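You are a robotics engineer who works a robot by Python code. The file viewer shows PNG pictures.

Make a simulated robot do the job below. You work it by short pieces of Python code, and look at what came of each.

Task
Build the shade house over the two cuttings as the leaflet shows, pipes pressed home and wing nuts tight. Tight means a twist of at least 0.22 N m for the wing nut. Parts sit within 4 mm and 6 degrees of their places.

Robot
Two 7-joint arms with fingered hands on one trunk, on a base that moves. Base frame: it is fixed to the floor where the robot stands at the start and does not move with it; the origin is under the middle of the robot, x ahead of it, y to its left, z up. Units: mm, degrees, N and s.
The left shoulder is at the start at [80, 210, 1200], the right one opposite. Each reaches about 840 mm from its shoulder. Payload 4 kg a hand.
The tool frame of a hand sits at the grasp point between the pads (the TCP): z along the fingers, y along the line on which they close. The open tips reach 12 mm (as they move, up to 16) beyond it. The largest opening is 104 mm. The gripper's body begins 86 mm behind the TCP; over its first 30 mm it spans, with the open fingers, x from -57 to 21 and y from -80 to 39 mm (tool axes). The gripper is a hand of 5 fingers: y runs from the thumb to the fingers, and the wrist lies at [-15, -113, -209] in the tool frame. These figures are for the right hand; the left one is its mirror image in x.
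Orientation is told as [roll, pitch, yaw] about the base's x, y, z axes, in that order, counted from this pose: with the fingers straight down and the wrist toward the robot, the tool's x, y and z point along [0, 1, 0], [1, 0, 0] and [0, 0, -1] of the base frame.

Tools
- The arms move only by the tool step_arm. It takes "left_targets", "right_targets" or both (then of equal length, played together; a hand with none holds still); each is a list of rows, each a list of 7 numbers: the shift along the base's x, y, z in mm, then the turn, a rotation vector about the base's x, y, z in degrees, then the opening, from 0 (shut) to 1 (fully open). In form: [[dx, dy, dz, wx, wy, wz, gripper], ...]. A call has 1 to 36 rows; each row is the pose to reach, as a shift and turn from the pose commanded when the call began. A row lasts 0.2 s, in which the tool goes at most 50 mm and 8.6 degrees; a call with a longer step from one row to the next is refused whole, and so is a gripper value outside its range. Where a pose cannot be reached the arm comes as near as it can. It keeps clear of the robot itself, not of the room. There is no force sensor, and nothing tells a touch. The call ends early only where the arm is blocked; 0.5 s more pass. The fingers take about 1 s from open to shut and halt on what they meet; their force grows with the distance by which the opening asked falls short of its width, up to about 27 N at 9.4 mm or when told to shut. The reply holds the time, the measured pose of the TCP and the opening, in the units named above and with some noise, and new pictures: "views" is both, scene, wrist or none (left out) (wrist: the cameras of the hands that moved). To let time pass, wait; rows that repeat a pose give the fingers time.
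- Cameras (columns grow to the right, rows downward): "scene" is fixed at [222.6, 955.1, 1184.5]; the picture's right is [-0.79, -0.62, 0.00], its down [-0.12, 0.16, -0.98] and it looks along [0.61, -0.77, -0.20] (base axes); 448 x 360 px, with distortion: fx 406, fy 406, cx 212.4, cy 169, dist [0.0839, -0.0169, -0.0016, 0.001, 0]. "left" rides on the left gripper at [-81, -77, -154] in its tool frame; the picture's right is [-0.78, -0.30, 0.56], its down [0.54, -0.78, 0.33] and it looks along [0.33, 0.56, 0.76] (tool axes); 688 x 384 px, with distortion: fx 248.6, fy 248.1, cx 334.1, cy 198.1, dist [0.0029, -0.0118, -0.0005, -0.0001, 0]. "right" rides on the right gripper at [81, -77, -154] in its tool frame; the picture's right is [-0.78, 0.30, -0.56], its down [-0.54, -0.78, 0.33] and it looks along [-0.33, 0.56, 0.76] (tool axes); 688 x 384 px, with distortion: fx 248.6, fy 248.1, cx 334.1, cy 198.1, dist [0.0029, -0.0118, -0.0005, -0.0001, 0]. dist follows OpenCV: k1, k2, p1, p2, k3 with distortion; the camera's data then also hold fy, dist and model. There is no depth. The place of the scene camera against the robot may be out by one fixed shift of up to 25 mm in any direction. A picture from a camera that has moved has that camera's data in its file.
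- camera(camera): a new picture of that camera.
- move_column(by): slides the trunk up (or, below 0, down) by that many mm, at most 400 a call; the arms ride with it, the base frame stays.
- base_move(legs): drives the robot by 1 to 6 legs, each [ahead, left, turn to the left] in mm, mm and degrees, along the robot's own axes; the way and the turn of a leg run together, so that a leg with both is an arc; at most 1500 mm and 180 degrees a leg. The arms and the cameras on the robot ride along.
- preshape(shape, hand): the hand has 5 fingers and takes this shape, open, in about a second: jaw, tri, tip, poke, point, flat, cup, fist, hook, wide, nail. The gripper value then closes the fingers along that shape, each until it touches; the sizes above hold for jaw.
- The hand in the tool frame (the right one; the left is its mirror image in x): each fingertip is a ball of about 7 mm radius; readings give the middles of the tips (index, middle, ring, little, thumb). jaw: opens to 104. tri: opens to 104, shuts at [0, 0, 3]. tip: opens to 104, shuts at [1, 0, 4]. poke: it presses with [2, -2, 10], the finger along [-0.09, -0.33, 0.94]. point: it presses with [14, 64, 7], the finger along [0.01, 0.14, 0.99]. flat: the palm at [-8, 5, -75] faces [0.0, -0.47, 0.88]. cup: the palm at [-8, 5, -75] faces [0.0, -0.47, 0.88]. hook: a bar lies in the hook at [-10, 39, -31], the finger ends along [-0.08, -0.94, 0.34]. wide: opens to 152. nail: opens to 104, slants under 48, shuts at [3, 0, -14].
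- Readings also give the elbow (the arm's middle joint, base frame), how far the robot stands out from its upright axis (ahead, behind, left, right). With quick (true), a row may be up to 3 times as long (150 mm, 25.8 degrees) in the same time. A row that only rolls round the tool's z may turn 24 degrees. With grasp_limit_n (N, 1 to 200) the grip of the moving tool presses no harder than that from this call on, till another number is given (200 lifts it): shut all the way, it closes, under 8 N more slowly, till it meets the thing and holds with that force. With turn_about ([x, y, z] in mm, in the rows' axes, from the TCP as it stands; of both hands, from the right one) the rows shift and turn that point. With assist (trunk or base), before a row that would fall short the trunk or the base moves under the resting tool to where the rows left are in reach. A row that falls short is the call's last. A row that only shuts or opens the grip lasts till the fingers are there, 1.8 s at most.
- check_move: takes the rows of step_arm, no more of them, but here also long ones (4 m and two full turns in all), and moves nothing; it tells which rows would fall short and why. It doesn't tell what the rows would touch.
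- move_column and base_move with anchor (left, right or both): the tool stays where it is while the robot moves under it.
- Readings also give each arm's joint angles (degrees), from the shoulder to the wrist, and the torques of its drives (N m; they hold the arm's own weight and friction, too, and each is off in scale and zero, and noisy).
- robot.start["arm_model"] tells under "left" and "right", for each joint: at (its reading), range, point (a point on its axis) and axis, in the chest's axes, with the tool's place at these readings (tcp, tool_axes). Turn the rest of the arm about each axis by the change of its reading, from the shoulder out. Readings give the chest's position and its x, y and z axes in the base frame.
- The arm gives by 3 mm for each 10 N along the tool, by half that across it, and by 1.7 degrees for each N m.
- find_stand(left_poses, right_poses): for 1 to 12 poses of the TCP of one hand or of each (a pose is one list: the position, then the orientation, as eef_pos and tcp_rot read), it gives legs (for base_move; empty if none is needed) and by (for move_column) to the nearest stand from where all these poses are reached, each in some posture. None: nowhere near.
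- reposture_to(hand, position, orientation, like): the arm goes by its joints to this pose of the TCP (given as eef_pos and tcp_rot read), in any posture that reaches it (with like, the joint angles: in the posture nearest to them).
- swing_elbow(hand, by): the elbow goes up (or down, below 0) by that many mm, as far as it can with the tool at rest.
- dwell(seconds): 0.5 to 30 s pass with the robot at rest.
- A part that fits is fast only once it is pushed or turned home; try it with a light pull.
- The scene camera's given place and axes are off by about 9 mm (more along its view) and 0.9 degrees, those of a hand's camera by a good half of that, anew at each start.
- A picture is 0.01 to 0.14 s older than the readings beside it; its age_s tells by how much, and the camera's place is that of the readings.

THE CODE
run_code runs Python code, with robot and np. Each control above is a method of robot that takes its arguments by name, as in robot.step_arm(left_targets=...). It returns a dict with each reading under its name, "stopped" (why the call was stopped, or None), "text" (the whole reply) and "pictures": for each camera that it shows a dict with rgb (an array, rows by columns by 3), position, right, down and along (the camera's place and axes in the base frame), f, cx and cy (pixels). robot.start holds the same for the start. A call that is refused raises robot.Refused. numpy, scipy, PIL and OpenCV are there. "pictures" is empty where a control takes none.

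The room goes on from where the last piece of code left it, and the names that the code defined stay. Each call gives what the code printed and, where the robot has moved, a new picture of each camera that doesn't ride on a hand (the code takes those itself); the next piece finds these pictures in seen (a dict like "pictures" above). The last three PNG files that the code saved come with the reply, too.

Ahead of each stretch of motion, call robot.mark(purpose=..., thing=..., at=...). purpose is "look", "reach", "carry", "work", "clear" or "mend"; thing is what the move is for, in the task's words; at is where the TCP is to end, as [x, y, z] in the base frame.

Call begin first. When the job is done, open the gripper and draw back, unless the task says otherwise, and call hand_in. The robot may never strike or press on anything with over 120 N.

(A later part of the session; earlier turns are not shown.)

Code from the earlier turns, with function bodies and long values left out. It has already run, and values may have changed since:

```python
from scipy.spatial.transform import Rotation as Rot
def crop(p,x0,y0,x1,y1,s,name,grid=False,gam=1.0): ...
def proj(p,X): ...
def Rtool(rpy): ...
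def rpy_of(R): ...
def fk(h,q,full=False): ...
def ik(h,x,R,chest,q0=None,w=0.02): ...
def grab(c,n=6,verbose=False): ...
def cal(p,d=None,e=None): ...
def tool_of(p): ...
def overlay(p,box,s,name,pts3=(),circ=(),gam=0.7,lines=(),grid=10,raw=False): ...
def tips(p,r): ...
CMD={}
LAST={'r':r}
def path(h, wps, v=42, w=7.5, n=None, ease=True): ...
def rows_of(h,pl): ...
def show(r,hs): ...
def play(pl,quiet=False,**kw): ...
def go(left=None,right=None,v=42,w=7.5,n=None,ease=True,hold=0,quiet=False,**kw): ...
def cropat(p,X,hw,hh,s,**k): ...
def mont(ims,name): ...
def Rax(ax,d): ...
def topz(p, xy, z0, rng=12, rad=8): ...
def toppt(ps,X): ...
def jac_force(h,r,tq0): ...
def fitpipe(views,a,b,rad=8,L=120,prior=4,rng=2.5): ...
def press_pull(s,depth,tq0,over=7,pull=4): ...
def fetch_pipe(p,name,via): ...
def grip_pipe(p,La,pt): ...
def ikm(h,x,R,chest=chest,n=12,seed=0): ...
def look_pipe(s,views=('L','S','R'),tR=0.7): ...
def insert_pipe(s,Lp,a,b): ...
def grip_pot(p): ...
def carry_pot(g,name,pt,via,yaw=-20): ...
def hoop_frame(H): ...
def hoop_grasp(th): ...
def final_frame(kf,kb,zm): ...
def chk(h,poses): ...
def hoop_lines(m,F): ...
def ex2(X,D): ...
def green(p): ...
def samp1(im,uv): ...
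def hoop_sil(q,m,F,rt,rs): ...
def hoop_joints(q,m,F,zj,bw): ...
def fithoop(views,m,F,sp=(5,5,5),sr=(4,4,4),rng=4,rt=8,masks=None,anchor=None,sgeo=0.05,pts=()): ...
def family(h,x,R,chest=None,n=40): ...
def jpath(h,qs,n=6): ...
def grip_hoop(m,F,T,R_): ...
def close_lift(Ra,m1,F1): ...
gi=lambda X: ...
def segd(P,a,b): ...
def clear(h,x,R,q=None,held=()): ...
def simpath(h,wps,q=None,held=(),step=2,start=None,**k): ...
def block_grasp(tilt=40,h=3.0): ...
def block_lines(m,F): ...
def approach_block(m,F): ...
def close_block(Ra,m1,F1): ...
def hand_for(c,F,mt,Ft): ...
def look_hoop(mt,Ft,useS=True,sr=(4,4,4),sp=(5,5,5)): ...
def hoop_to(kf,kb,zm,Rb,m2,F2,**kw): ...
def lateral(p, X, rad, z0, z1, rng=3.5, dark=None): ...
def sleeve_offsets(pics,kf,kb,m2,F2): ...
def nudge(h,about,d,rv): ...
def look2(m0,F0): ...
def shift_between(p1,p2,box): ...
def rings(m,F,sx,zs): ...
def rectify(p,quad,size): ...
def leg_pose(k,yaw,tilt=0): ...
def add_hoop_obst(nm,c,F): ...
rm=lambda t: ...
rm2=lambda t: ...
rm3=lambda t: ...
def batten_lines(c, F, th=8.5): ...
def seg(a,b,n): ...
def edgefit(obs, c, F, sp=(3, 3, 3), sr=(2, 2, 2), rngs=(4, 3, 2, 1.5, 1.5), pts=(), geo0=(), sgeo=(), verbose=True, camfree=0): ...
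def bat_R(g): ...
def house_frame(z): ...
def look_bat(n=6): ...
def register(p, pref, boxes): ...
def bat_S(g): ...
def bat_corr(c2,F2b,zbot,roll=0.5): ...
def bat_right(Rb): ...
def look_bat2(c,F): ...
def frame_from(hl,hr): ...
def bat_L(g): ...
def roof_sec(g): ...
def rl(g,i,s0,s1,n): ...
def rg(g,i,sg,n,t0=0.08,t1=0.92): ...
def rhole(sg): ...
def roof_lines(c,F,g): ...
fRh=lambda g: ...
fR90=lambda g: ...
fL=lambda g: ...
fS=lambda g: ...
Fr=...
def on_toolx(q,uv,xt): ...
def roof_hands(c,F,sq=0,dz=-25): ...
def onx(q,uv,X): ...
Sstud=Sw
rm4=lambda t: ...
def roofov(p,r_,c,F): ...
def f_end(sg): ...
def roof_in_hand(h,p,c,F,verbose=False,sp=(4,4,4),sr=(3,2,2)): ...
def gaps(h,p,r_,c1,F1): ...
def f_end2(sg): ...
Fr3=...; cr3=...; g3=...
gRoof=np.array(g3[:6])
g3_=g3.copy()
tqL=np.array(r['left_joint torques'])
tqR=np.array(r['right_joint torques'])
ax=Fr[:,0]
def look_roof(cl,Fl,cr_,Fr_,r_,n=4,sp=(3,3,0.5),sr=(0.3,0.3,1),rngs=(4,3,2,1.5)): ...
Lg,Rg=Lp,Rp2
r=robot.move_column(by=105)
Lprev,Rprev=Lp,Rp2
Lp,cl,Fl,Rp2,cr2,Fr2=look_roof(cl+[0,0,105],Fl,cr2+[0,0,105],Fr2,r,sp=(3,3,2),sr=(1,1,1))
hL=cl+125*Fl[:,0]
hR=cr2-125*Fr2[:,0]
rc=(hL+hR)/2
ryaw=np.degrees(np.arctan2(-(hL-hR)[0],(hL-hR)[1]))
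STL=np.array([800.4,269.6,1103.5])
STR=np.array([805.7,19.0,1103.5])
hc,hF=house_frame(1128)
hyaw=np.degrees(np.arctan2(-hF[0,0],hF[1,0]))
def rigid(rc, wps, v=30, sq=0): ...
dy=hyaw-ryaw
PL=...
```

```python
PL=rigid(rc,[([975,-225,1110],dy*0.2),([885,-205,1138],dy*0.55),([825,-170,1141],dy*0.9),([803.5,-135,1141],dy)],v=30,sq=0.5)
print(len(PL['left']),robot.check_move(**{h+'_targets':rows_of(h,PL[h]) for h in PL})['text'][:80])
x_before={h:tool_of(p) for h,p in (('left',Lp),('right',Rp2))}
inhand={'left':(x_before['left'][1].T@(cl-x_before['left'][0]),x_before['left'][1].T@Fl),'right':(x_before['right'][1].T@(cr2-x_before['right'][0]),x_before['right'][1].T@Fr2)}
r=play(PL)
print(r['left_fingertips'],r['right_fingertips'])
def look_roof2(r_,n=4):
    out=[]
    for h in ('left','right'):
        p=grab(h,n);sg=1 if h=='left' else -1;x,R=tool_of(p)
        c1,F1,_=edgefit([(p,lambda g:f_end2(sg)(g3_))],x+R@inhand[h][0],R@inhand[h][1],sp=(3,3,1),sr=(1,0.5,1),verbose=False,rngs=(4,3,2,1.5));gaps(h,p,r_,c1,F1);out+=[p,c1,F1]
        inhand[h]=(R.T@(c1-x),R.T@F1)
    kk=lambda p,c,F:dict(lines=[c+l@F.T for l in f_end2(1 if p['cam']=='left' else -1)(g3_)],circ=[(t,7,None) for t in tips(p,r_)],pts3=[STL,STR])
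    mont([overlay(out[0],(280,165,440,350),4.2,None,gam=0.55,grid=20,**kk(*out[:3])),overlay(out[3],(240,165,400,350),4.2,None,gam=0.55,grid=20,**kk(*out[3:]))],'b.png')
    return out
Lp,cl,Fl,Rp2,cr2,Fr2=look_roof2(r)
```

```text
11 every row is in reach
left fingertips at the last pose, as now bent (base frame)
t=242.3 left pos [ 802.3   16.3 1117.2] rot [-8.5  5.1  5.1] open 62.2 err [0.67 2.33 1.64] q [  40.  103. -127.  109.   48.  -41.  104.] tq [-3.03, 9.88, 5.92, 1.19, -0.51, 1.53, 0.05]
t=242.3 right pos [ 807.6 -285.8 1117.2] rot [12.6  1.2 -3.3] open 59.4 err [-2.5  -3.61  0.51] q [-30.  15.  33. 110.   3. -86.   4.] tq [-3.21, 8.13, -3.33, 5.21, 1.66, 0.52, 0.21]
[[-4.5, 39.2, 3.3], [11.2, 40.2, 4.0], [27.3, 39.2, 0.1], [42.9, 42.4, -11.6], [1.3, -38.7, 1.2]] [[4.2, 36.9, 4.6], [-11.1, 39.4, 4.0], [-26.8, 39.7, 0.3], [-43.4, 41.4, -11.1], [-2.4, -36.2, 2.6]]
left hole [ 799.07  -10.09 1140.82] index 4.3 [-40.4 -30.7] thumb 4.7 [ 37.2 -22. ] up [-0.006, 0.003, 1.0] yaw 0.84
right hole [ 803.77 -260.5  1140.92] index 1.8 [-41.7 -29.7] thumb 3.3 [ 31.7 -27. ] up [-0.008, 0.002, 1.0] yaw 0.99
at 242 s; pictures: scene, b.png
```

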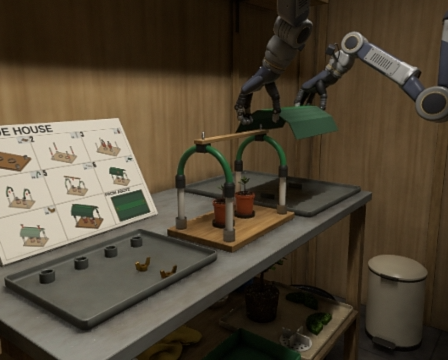

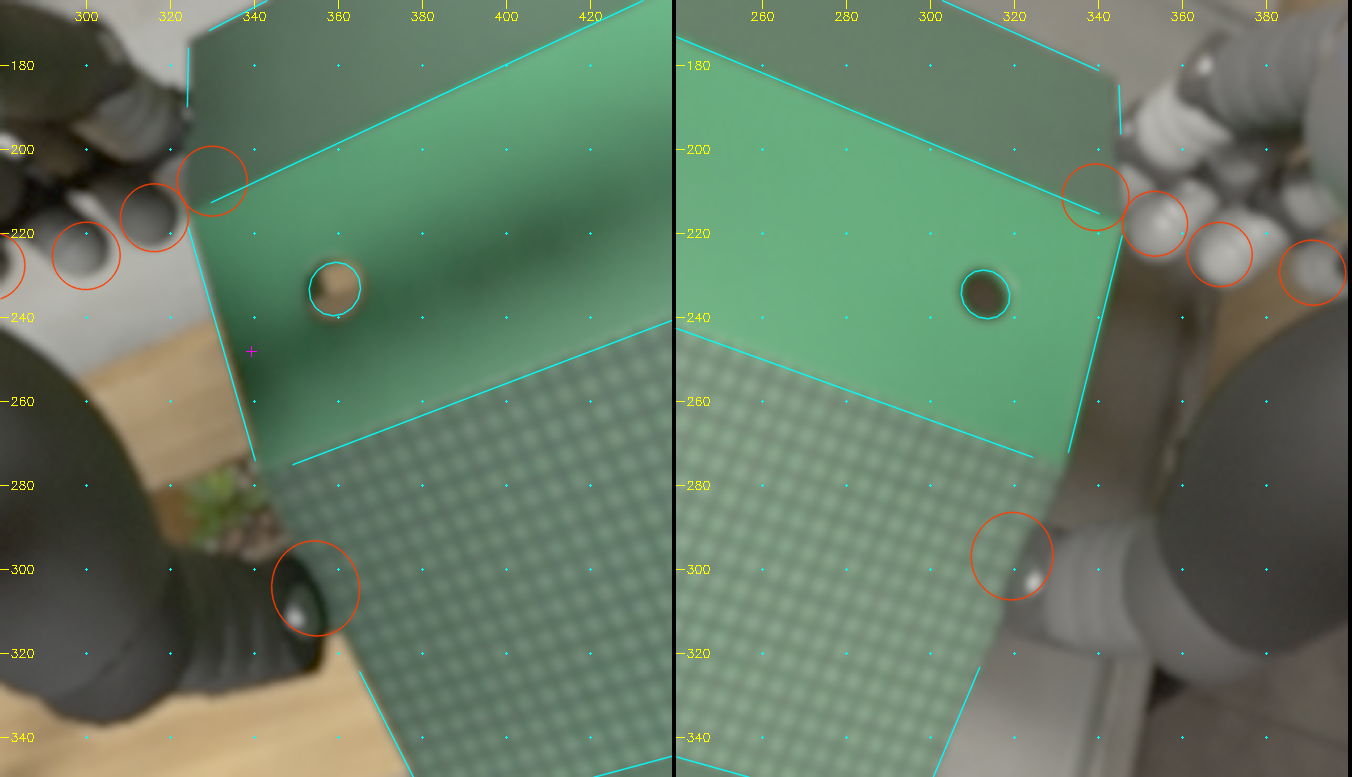

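```python
xb0={h:np.array(r[h+'_eef_pos']) for h in CMD};ch0=np.array(r['chest position']);print(r['robot x, y, heading'])
r=robot.base_move(legs=[[1,279.5,0]]);LAST['r']=r
d=np.array(r['chest position'])-ch0;print(r['stopped'],r['robot x, y, heading'],d,[np.array(r[h+'_eef_pos'])-xb0[h] for h in CMD])
for h in CMD: CMD[h][0]=CMD[h][0]+(np.array(r[h+'_eef_pos'])-xb0[h])
show(r,['left','right']);print(r['left_fingertips'],r['right_fingertips'])
Lp,cl,Fl,Rp2,cr2,Fr2=look_roof2(r,6)
Sb=grab('scene',6)
hL=cl+125*Fl[:,0];hR=cr2-125*Fr2[:,0]
k=roof_lines(*frame_from(hL,hR),gRoof);k['pts3']=[STL,STR]
overlay(Sb,(160,85,310,190),8,'c.png',gam=0.6,**k);
```

```text
[323.5, -140.2, 0.0]
None [323.5, 140.3, 0.1] [  0.4 276.2   0.3] [array([ -0.6, 277.2,   1. ]), array([  0.9, 279. ,  -0.6])]
t=244.5 left pos [ 801.7  293.5 1118.2] rot [-8.3  5.2  5.2] open 62.2 err [0.67 2.33 1.64] q [  40.  103. -127.  109.   48.  -41.  104.] tq [-2.17, 9.88, 5.74, 1.2, -0.59, 1.7, 0.04]
t=244.5 right pos [ 808.5   -6.8 1116.6] rot [12.8  1.3 -3.2] open 60.5 err [-2.5  -3.61  0.51] q [-30.  15.  33. 110.   3. -86.   4.] tq [-3.64, 8.36, -3.25, 5.4, 1.75, 0.69, 0.19]
[[-4.5, 39.2, 3.3], [11.2, 40.2, 4.0], [27.3, 39.2, 0.1], [42.9, 42.4, -11.6], [1.3, -38.7, 1.2]] [[4.1, 36.9, 4.1], [-11.1, 39.4, 4.0], [-26.8, 39.7, 0.3], [-43.4, 41.4, -11.1], [-2.7, -37.7, 3.2]]
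left hole [ 803.1   266.94 1141.66] index 4.3 [-40.4 -30.8] thumb 4.6 [ 37.3 -22.4] up [0.0, 0.0, 1.0] yaw 1.04
right hole [ 804.55   16.39 1140.92] index 1.7 [-41.8 -28.9] thumb 3.1 [ 33.  -27.7] up [0.0, -0.003, 1.0] yaw 1.09
at 245 s; pictures: scene, b.png, c.png
```

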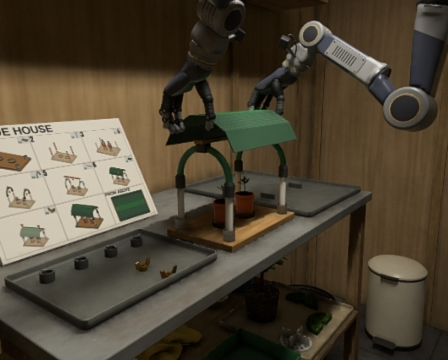

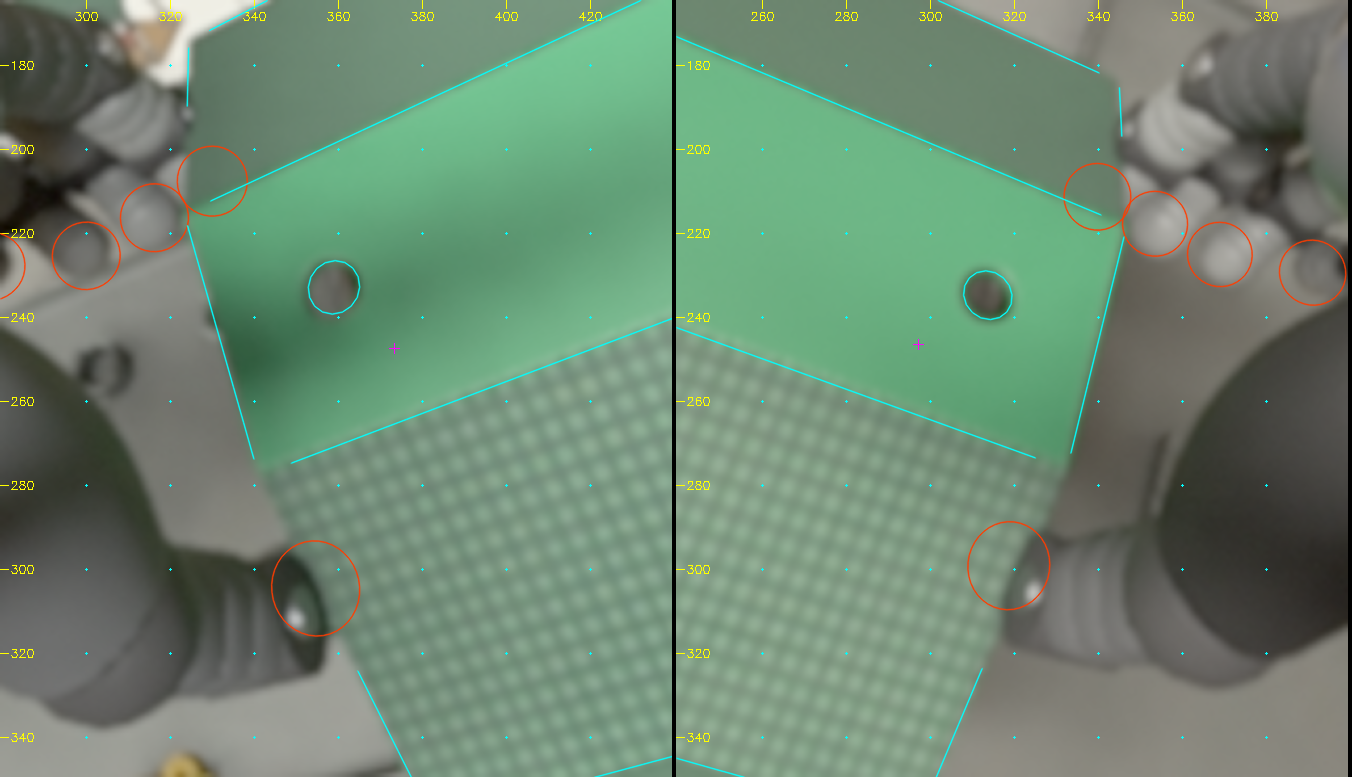

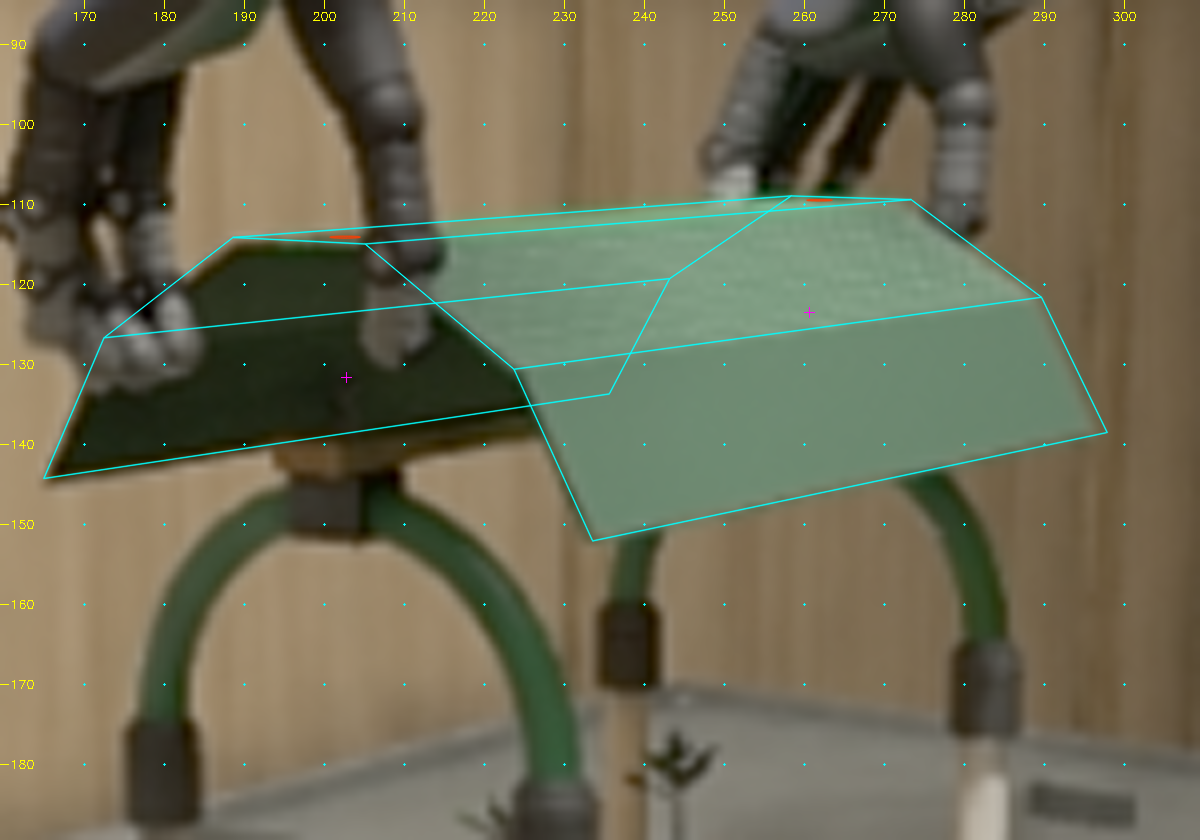

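```python
for h,p in (('left',Lp),('right',Rp2)):
    x,R=tool_of(p);print(h,'pic',x,rpy_of(R),'reading',r[h+'_eef_pos'],'hole by reading',np.array(r[h+'_eef_pos'])+Rtool(r[h+'_tcp_rot'])@(inhand[h][0]+inhand[h][1]@[125 if h=='left' else -125,0,0]))
    print('   fk',fk(h,r[h+'_joint angles'])[0]+np.array(r['chest position']))
fS2=lambda g:[rg(g,0,1,6,0.3,0.95),rg(g,1,1,4,0.05,0.4) if False else rg(g,1,1,3,0.7,0.95),rg(g,2,1,5,0.1,0.8),rg(g,3,1,5,0.55,0.95),rg(g,4,1,8),rg(g,4,-1,8),rg(g,3,-1,6,0.5,0.95),rl(g,5,140,-140,16),rl(g,4,135,-135,12),rl(g,0,140,60,6)]
def roof_scene(Sb,hL,hR):
    c,F,_=edgefit([(Sb,lambda g:fS2(gRoof))],*frame_from(hL,hR),sp=(1.5,3,3),sr=(1,1,1),rngs=(2,1.5,1.2),verbose=False)
    q=cal(Sb)
    for s,ST in((125,STL),(-125,STR)):
        H=c+s*F[:,0];d=ST-q['position'];n=np.array([-d[1],d[0],0]);n/=np.linalg.norm(n)
        print('scene hole',H,'stud-hole along',n[:2],((ST-H)@n).round(2))
    return c,F
_=roof_scene(Sb,hL,hR)
q=cal(Sstud);print(proj(q,STL),proj(q,STR))
```

```text
left pic [ 803.93  293.36 1117.04] [-8.42  5.25  5.24] reading [801.7, 293.5, 1118.2] hole by reading [ 800.83  267.02 1142.76]
   fk [ 800.52  291.45 1120.66]
right pic [ 809.77   -7.36 1115.94] [12.82  1.4  -3.07] reading [808.5, -6.8, 1116.6] hole by reading [ 803.28   16.98 1141.56]
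   fk [ 807.46  -10.74 1120.  ]
scene hole [ 803.09  267.12 1140.76] stud-hole along [0.77 0.64] -0.49
scene hole [ 807.1    17.15 1140.02] stud-hole along [0.85 0.52] -0.23
[202.79 131.66] [260.7  123.62]
at 245 s; pictures: none, as the robot has not moved
```

```python
def roof_move(dl,dr,n=3,hold=1,sq=0):
    # shift the left and the right hole by these amounts; the hands stand 27 mm outside the holes
    dl=np.array(dl,float);dr=np.array(dr,float);k=27/250;yaw=np.degrees(-(dl[0]-dr[0])/250);roll=np.degrees((dl[2]-dr[2])/250)
    dR=Rot.from_rotvec(np.radians([roll,0,yaw])).as_matrix()
    return go(left=[(CMD['left'][0]+dl+(dl-dr)*k-[0,sq,0],dR@CMD['left'][1])],right=[(CMD['right'][0]+dr+(dr-dl)*k+[0,sq,0],dR@CMD['right'][1])],n=n,hold=hold)
def holes_view(Lp,Rp_,cl,Fl,cr_,Fr_,name='a.png',gam=0.6):
    ims=[]
    for p,H,ST in ((Lp,cl+125*Fl[:,0],STL),(Rp_,cr_-125*Fr_[:,0],STR)):
        ims.append(cropat(p,H,16,16,20,gam=gam,grid=5,circ=[([H[0],H[1],ST[2]],2.2)]))
    mont(ims,name)
r=roof_move([-2.0,2.4,-32],[0.5,2.4,-31.5],n=5)
print(r['left_fingertips'],r['right_fingertips'])
Lp,cl,Fl,Rp2,cr2,Fr2=look_roof2(r,8)
Sb=grab('scene',8);hL=cl+125*Fl[:,0];hR=cr2-125*Fr2[:,0];_=roof_scene(Sb,hL,hR)
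holes_view(Lp,Rp2,cl,Fl,cr2,Fr2)
crop(Sb,160,100,310,190,8,'c.png',gam=0.45);
```

```text
t=245.9 left pos [ 800.3  298.9 1085.4] rot [-8.7  4.9  5.7] open 62.5 err [1.54 5.33 0.9 ] q [  41.   96. -128.  107.   40.  -42.  106.] tq [-2.88, 9.01, 6.05, 2.43, -0.7, 1.64, 0.16]
t=245.9 right pos [ 810.    -2.2 1086. ] rot [12.5  1.3 -2.5] open 60.8 err [-1.77 -1.41  1.35] q [-31.  11.  33. 106.   4. -80.   4.] tq [-3.17, 7.07, -3.18, 5.74, 1.82, 0.76, 0.23]
[[-4.5, 39.2, 3.3], [11.2, 40.2, 4.0], [27.3, 39.2, 0.1], [42.9, 42.4, -11.6], [1.3, -38.7, 1.2]] [[4.2, 37.5, 3.9], [-11.1, 39.4, 4.0], [-26.8, 39.7, 0.3], [-43.4, 41.4, -11.1], [-2.7, -37.7, 3.2]]
left hole [ 798.25  273.29 1109.86] index 4.0 [-40.4 -31.1] thumb 4.5 [ 37.3 -22.8] up [-0.004, -0.001, 1.0] yaw 1.5
right hole [ 806.12   22.88 1109.08] index 1.4 [-42.3 -29.2] thumb 2.9 [ 33.2 -27.7] up [-0.006, 0.005, 1.0] yaw 1.67
scene hole [ 800.81  272.55 1108.31] stud-hole along [0.77 0.64] -2.2
scene hole [ 806.52   22.62 1108.54] stud-hole along [0.85 0.52] -2.59
at 246 s; pictures: scene, b.png, a.png, c.png
```

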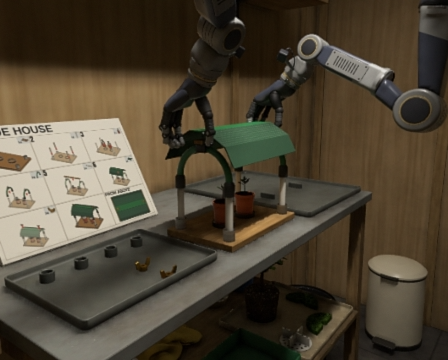

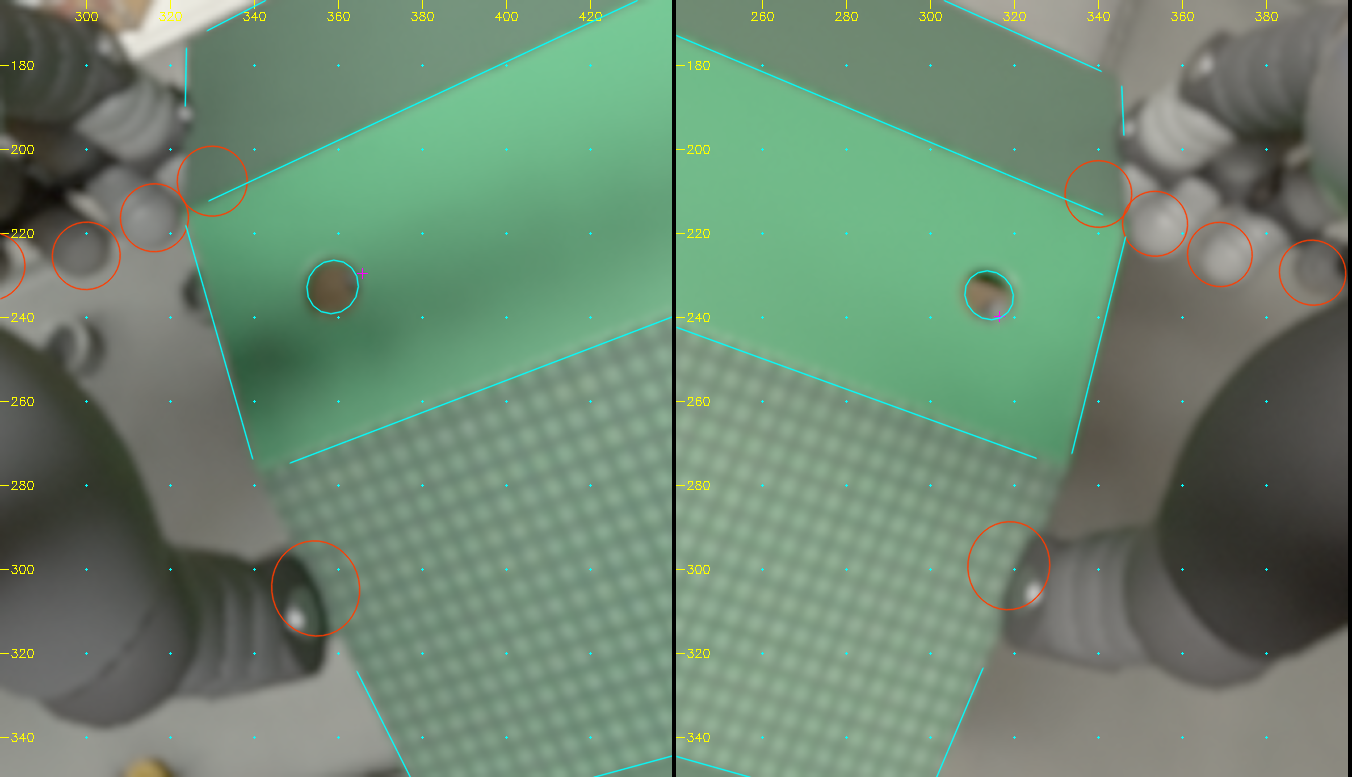

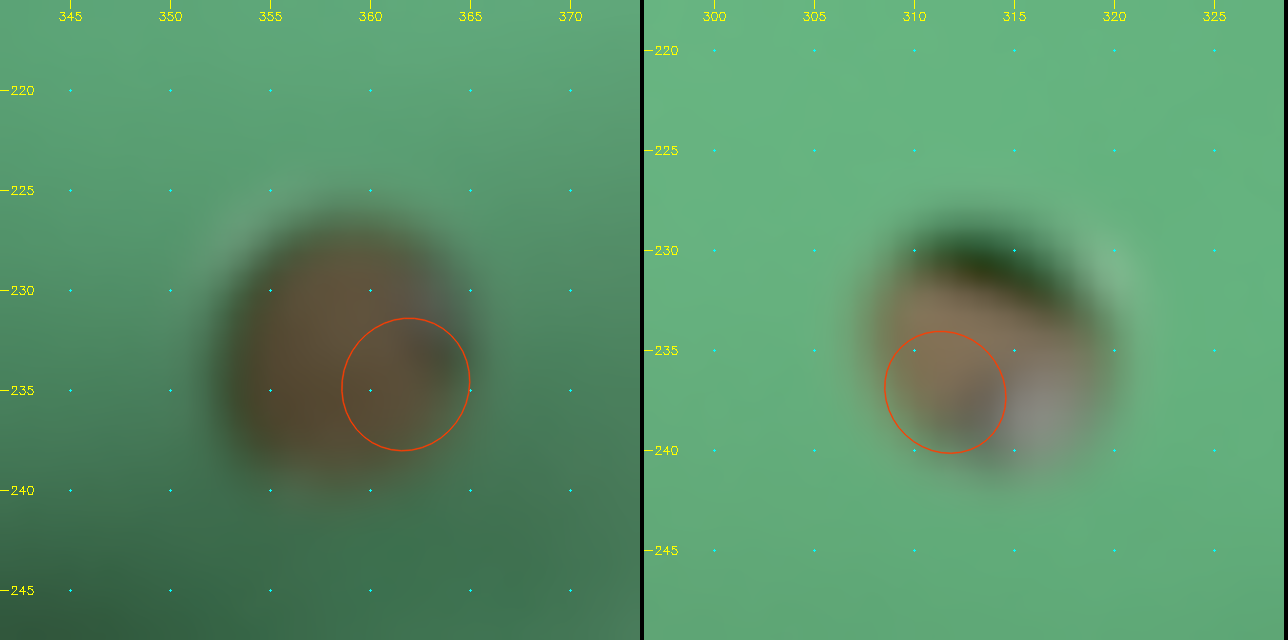

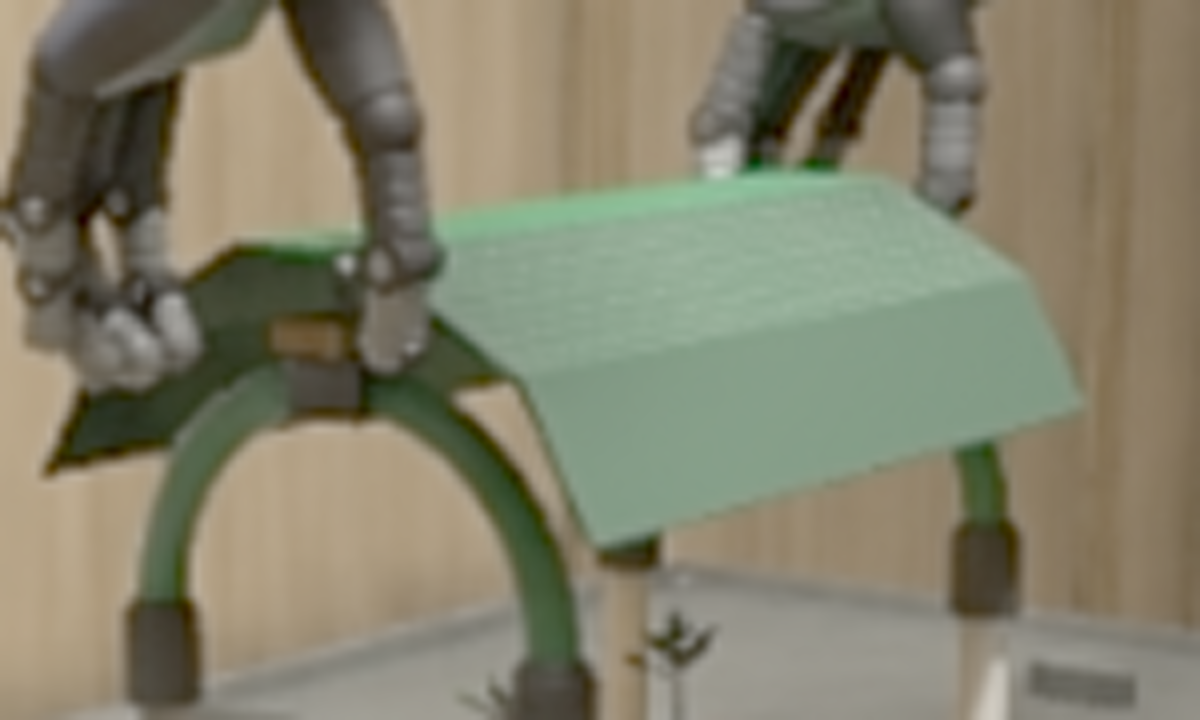

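```python
r=roof_move([1.8,-3.6,-0.5],[-0.5,-3.6,0],n=3)
Lp,cl,Fl,Rp2,cr2,Fr2=look_roof2(r,8)
Sb=grab('scene',8);hL=cl+125*Fl[:,0];hR=cr2-125*Fr2[:,0];_=roof_scene(Sb,hL,hR)
holes_view(Lp,Rp2,cl,Fl,cr2,Fr2)
```

```text
t=246.9 left pos [ 802.7  296.2 1084.6] rot [-8.6  5.   5.6] open 62.3 err [1.89 6.23 0.65] q [  40.   97. -129.  107.   41.  -42.  107.] tq [-2.69, 9.97, 5.82, 1.83, -0.57, 1.51, 0.13]
t=246.9 right pos [ 810.5   -6.9 1085.1] rot [12.4  1.5 -3. ] open 61.2 err [-0.52 -2.51  0.4 ] q [-31.  11.  33. 107.   4. -80.   4.] tq [-2.81, 7.3, -2.66, 6.1, 1.57, 0.63, 0.17]
left hole [ 801.13  269.   1109.05] index 4.3 [-40.5 -30.8] thumb 4.4 [ 37.3 -22.6] up [-0.002, 0.004, 1.0] yaw 1.11
right hole [ 805.37   19.74 1109.44] index 1.6 [-42.1 -29.3] thumb 3.1 [ 33.4 -27.9] up [-0.003, 0.005, 1.0] yaw 1.22
scene hole [ 802.48  269.02 1107.26] stud-hole along [0.77 0.64] -1.23
scene hole [ 806.91   19.06 1107.81] stud-hole along [0.85 0.52] -1.07
at 247 s; pictures: scene, b.png, a.png
```

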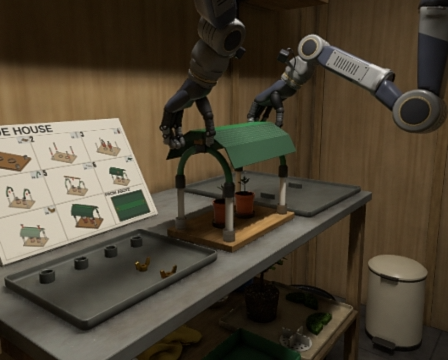

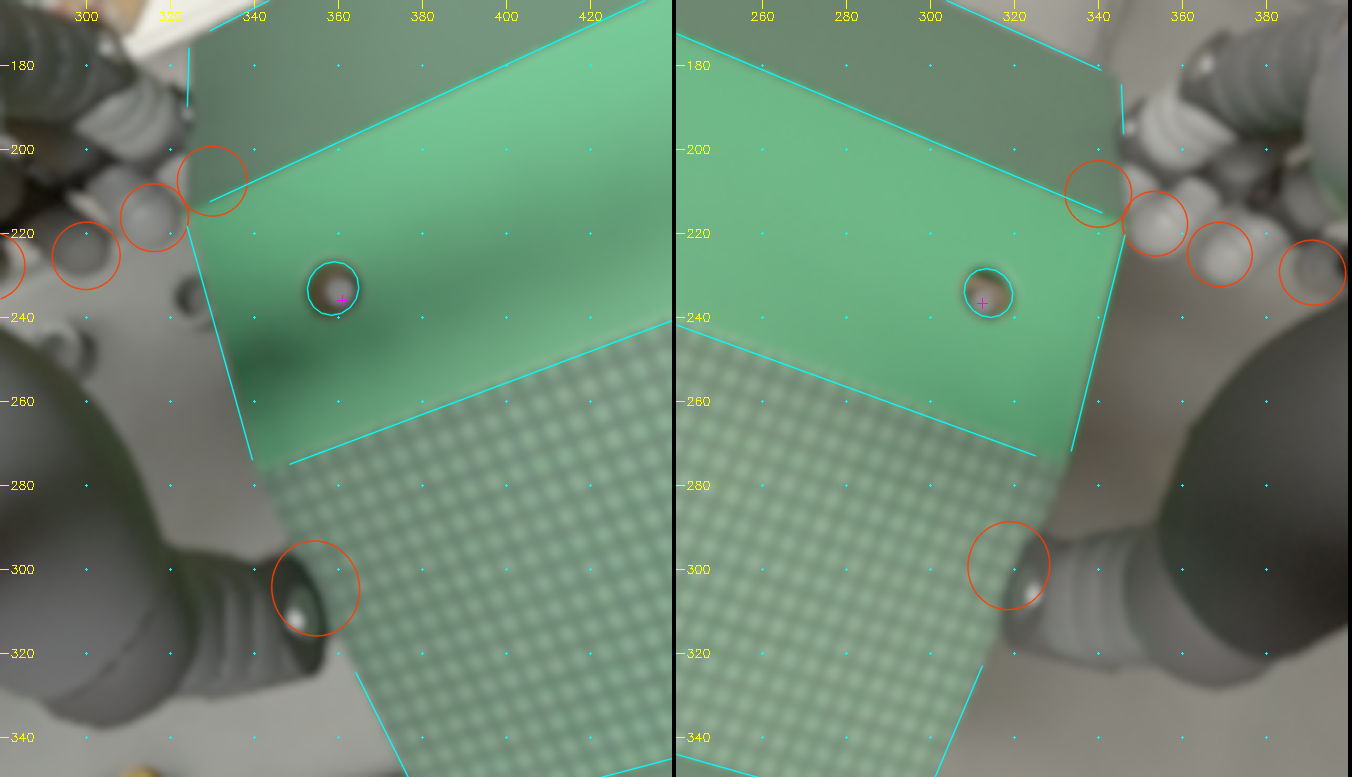

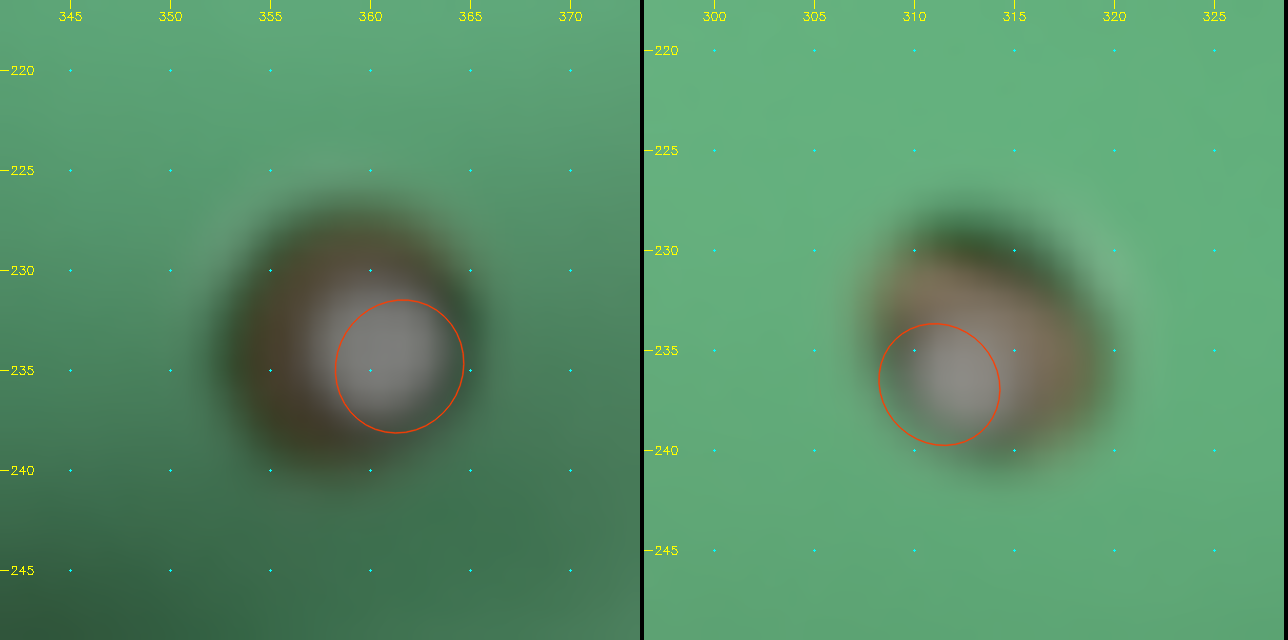

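```python
r=roof_move([0,0,-9],[0,0,-9],n=4)
Lp,cl,Fl,Rp2,cr2,Fr2=look_roof2(r,4)
holes_view(Lp,Rp2,cl,Fl,cr2,Fr2)
crop(grab('scene',4),160,100,310,190,8,'c.png',gam=0.45);
```

```text
t=248.0 left pos [ 802.3  295.9 1075.7] rot [-8.6  5.   5.6] open 62.3 err [1.49 5.93 0.75] q [  40.   95. -129.  106.   39.  -42.  107.] tq [-2.64, 9.25, 6.17, 2.46, -0.72, 1.57, 0.15]
t=248.0 right pos [ 809.2   -6.8 1077.1] rot [12.5  1.2 -2.9] open 61.3 err [-1.82 -2.41  1.4 ] q [-31.  10.  33. 106.   5. -78.   4.] tq [-2.78, 6.98, -2.88, 5.69, 1.72, 0.71, 0.21]
left hole [ 800.98  269.36 1099.97] index 4.8 [-40.3 -31.6] thumb 4.7 [ 37.4 -23. ] up [-0.006, 0.001, 1.0] yaw 0.98
right hole [ 804.93   17.81 1101.86] index 1.5 [-42.  -29.2] thumb 2.9 [ 33.5 -28.1] up [-0.004, 0.006, 1.0] yaw 1.37
at 248 s; pictures: scene, b.png, a.png, c.png
```

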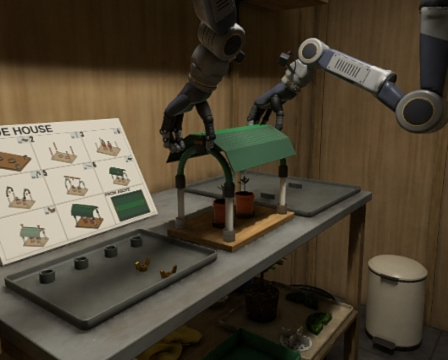

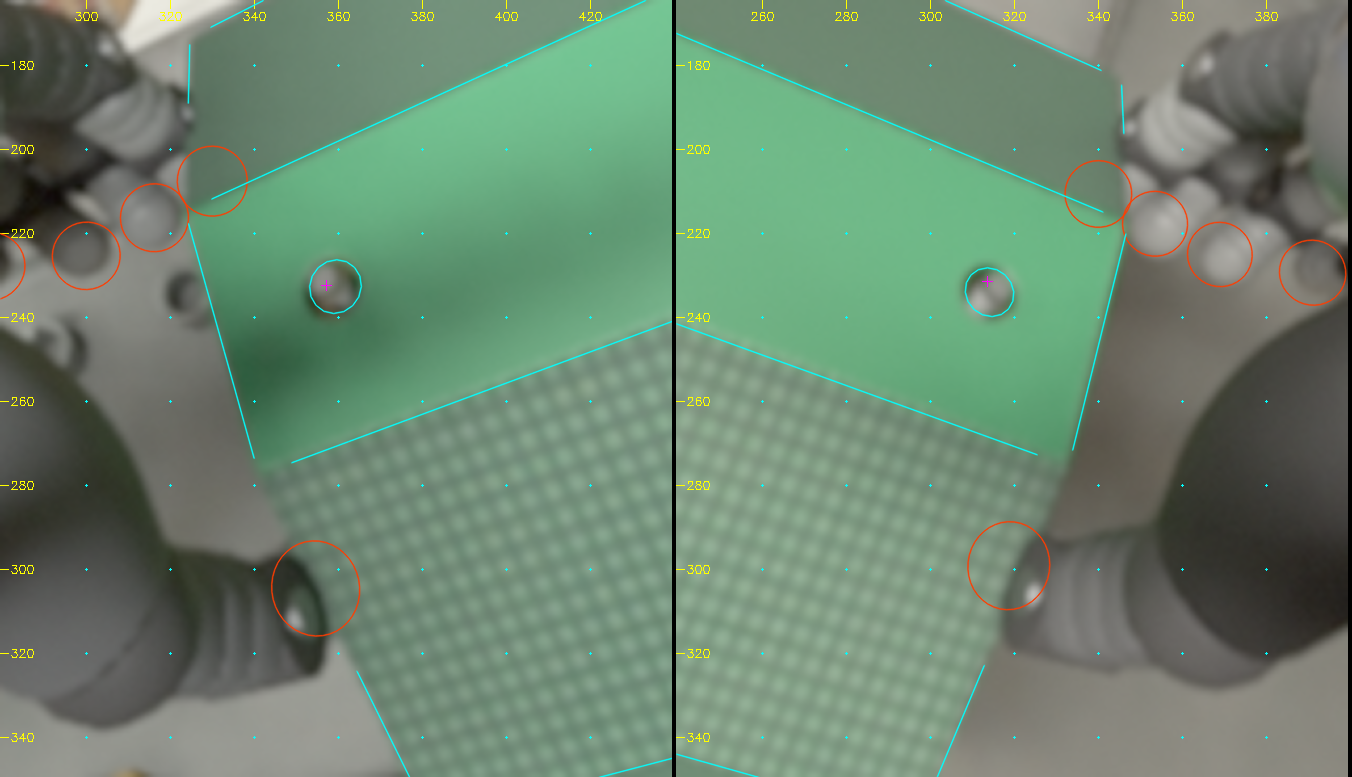

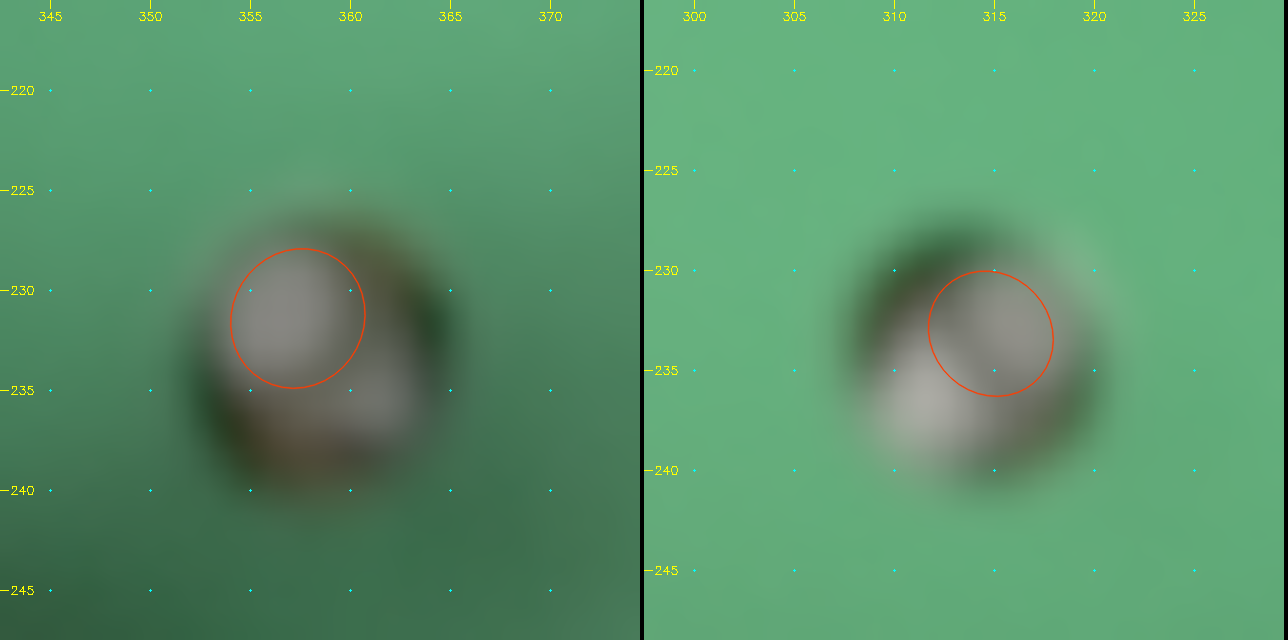

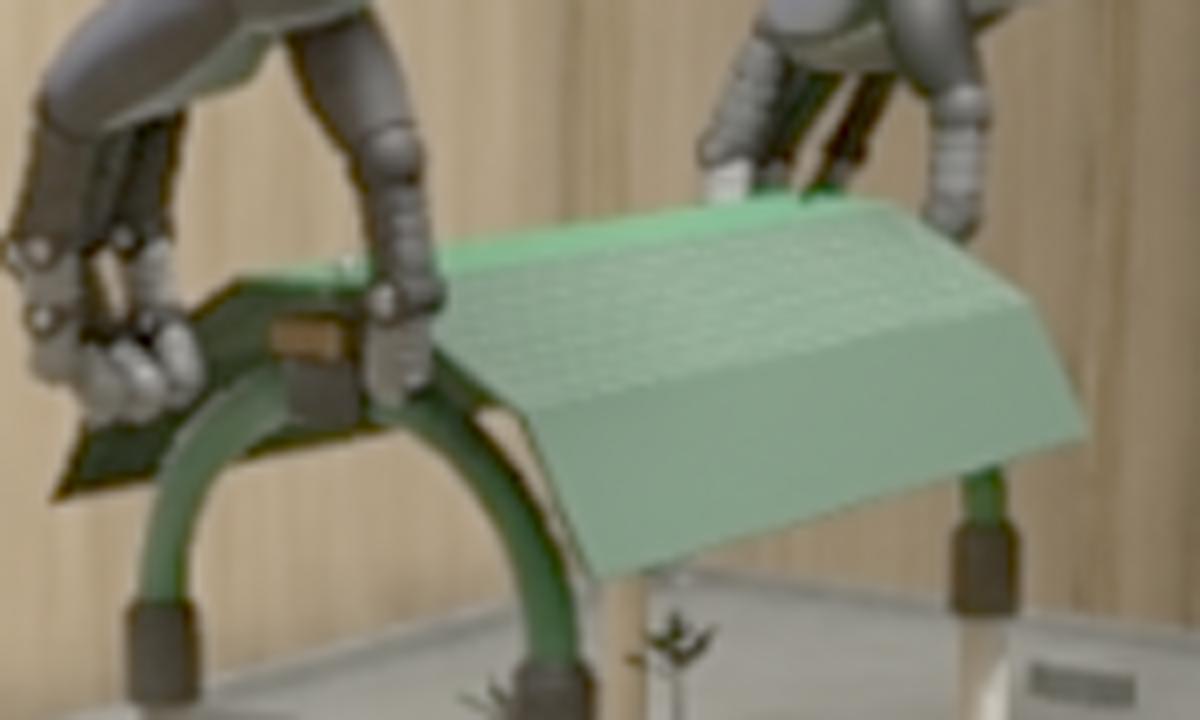

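```python
r=roof_move([0,0,-11],[0,0,-12],n=4)
robot.mark(purpose='clear',thing='roof',at=[802,315,1066])
r=go(left=[(CMD['left'][0]+[0,26,1],None)],right=[(CMD['right'][0]+[0,-22,1],None)],n=4,hold=1)
Lp=grab('left',8);Rp2=grab('right',8);Sb=grab('scene',8)
c_,F_=house_frame(1089.5)
for h,p in (('left',Lp),('right',Rp2)):
    sg=1 if h=='left' else -1
    c1,F1,_=edgefit([(p,lambda g:f_end2(sg)(g3_)[:-1])],c_,F_,sp=(3,3,3),sr=(2,0.5,1),verbose=False,rngs=(4,3,2,1.5));print(h,c1+sg*125*F1[:,0],F1[:,2])
cS,FS=roof_scene(Sb,c_+125*F_[:,0],c_-125*F_[:,0]);print(FS[:,2])
mont([crop(Lp,300,165,460,350,4.2,None,gam=0.55,grid=20),crop(Rp2,220,165,380,350,4.2,None,gam=0.55,grid=20)],'b.png')
crop(Sb,150,100,310,250,6,'c.png',gam=0.5);
```

```text
t=249.3 left pos [ 803.8  295.  1066.5] rot [-8.6  4.9  5.1] open 62.4 err [2.99 5.03 2.44] q [  40.   93. -130.  104.   38.  -42.  107.] tq [-2.77, 8.63, 5.72, 2.38, -0.42, 1.7, 0.06]
t=249.3 right pos [ 809.1   -6.6 1066.7] rot [12.5  1.1 -2.9] open 61.4 err [-1.92 -2.21  3.11] q [-31.   9.  33. 105.   5. -76.   5.] tq [-3.17, 7.12, -2.93, 5.01, 1.64, 0.49, 0.13]
t=251.1 left pos [ 802.8  317.  1066.1] rot [-8.7  5.   4.6] open 63.4 err [1.99 1.03 1.04] q [  45.   93. -129.  105.   38.  -39.  102.] tq [-0.37, 10.37, 4.03, 0.44, -0.52, 0.12, 0.01]
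t=251.1 right pos [ 809.4  -25.1 1065.5] rot [12.6  1.1 -2.4] open 63.6 err [-1.62  1.29  0.91] q [-28.   9.  34. 104.   8. -76.   0.] tq [0.61, 6.25, -0.33, 6.01, 0.28, 0.83, 0.04]
left [ 801.45  269.25 1090.46] [-0.  0.  1.]
right [ 805.77   19.19 1090.77] [-0. -0.  1.]
scene hole [ 803.09  268.77 1089.51] stud-hole along [0.77 0.64] -1.54
scene hole [ 807.48   18.81 1089.88] stud-hole along [0.85 0.52] -1.42
[0.01 0.   1.  ]
at 251 s; pictures: scene, b.png, c.png
```

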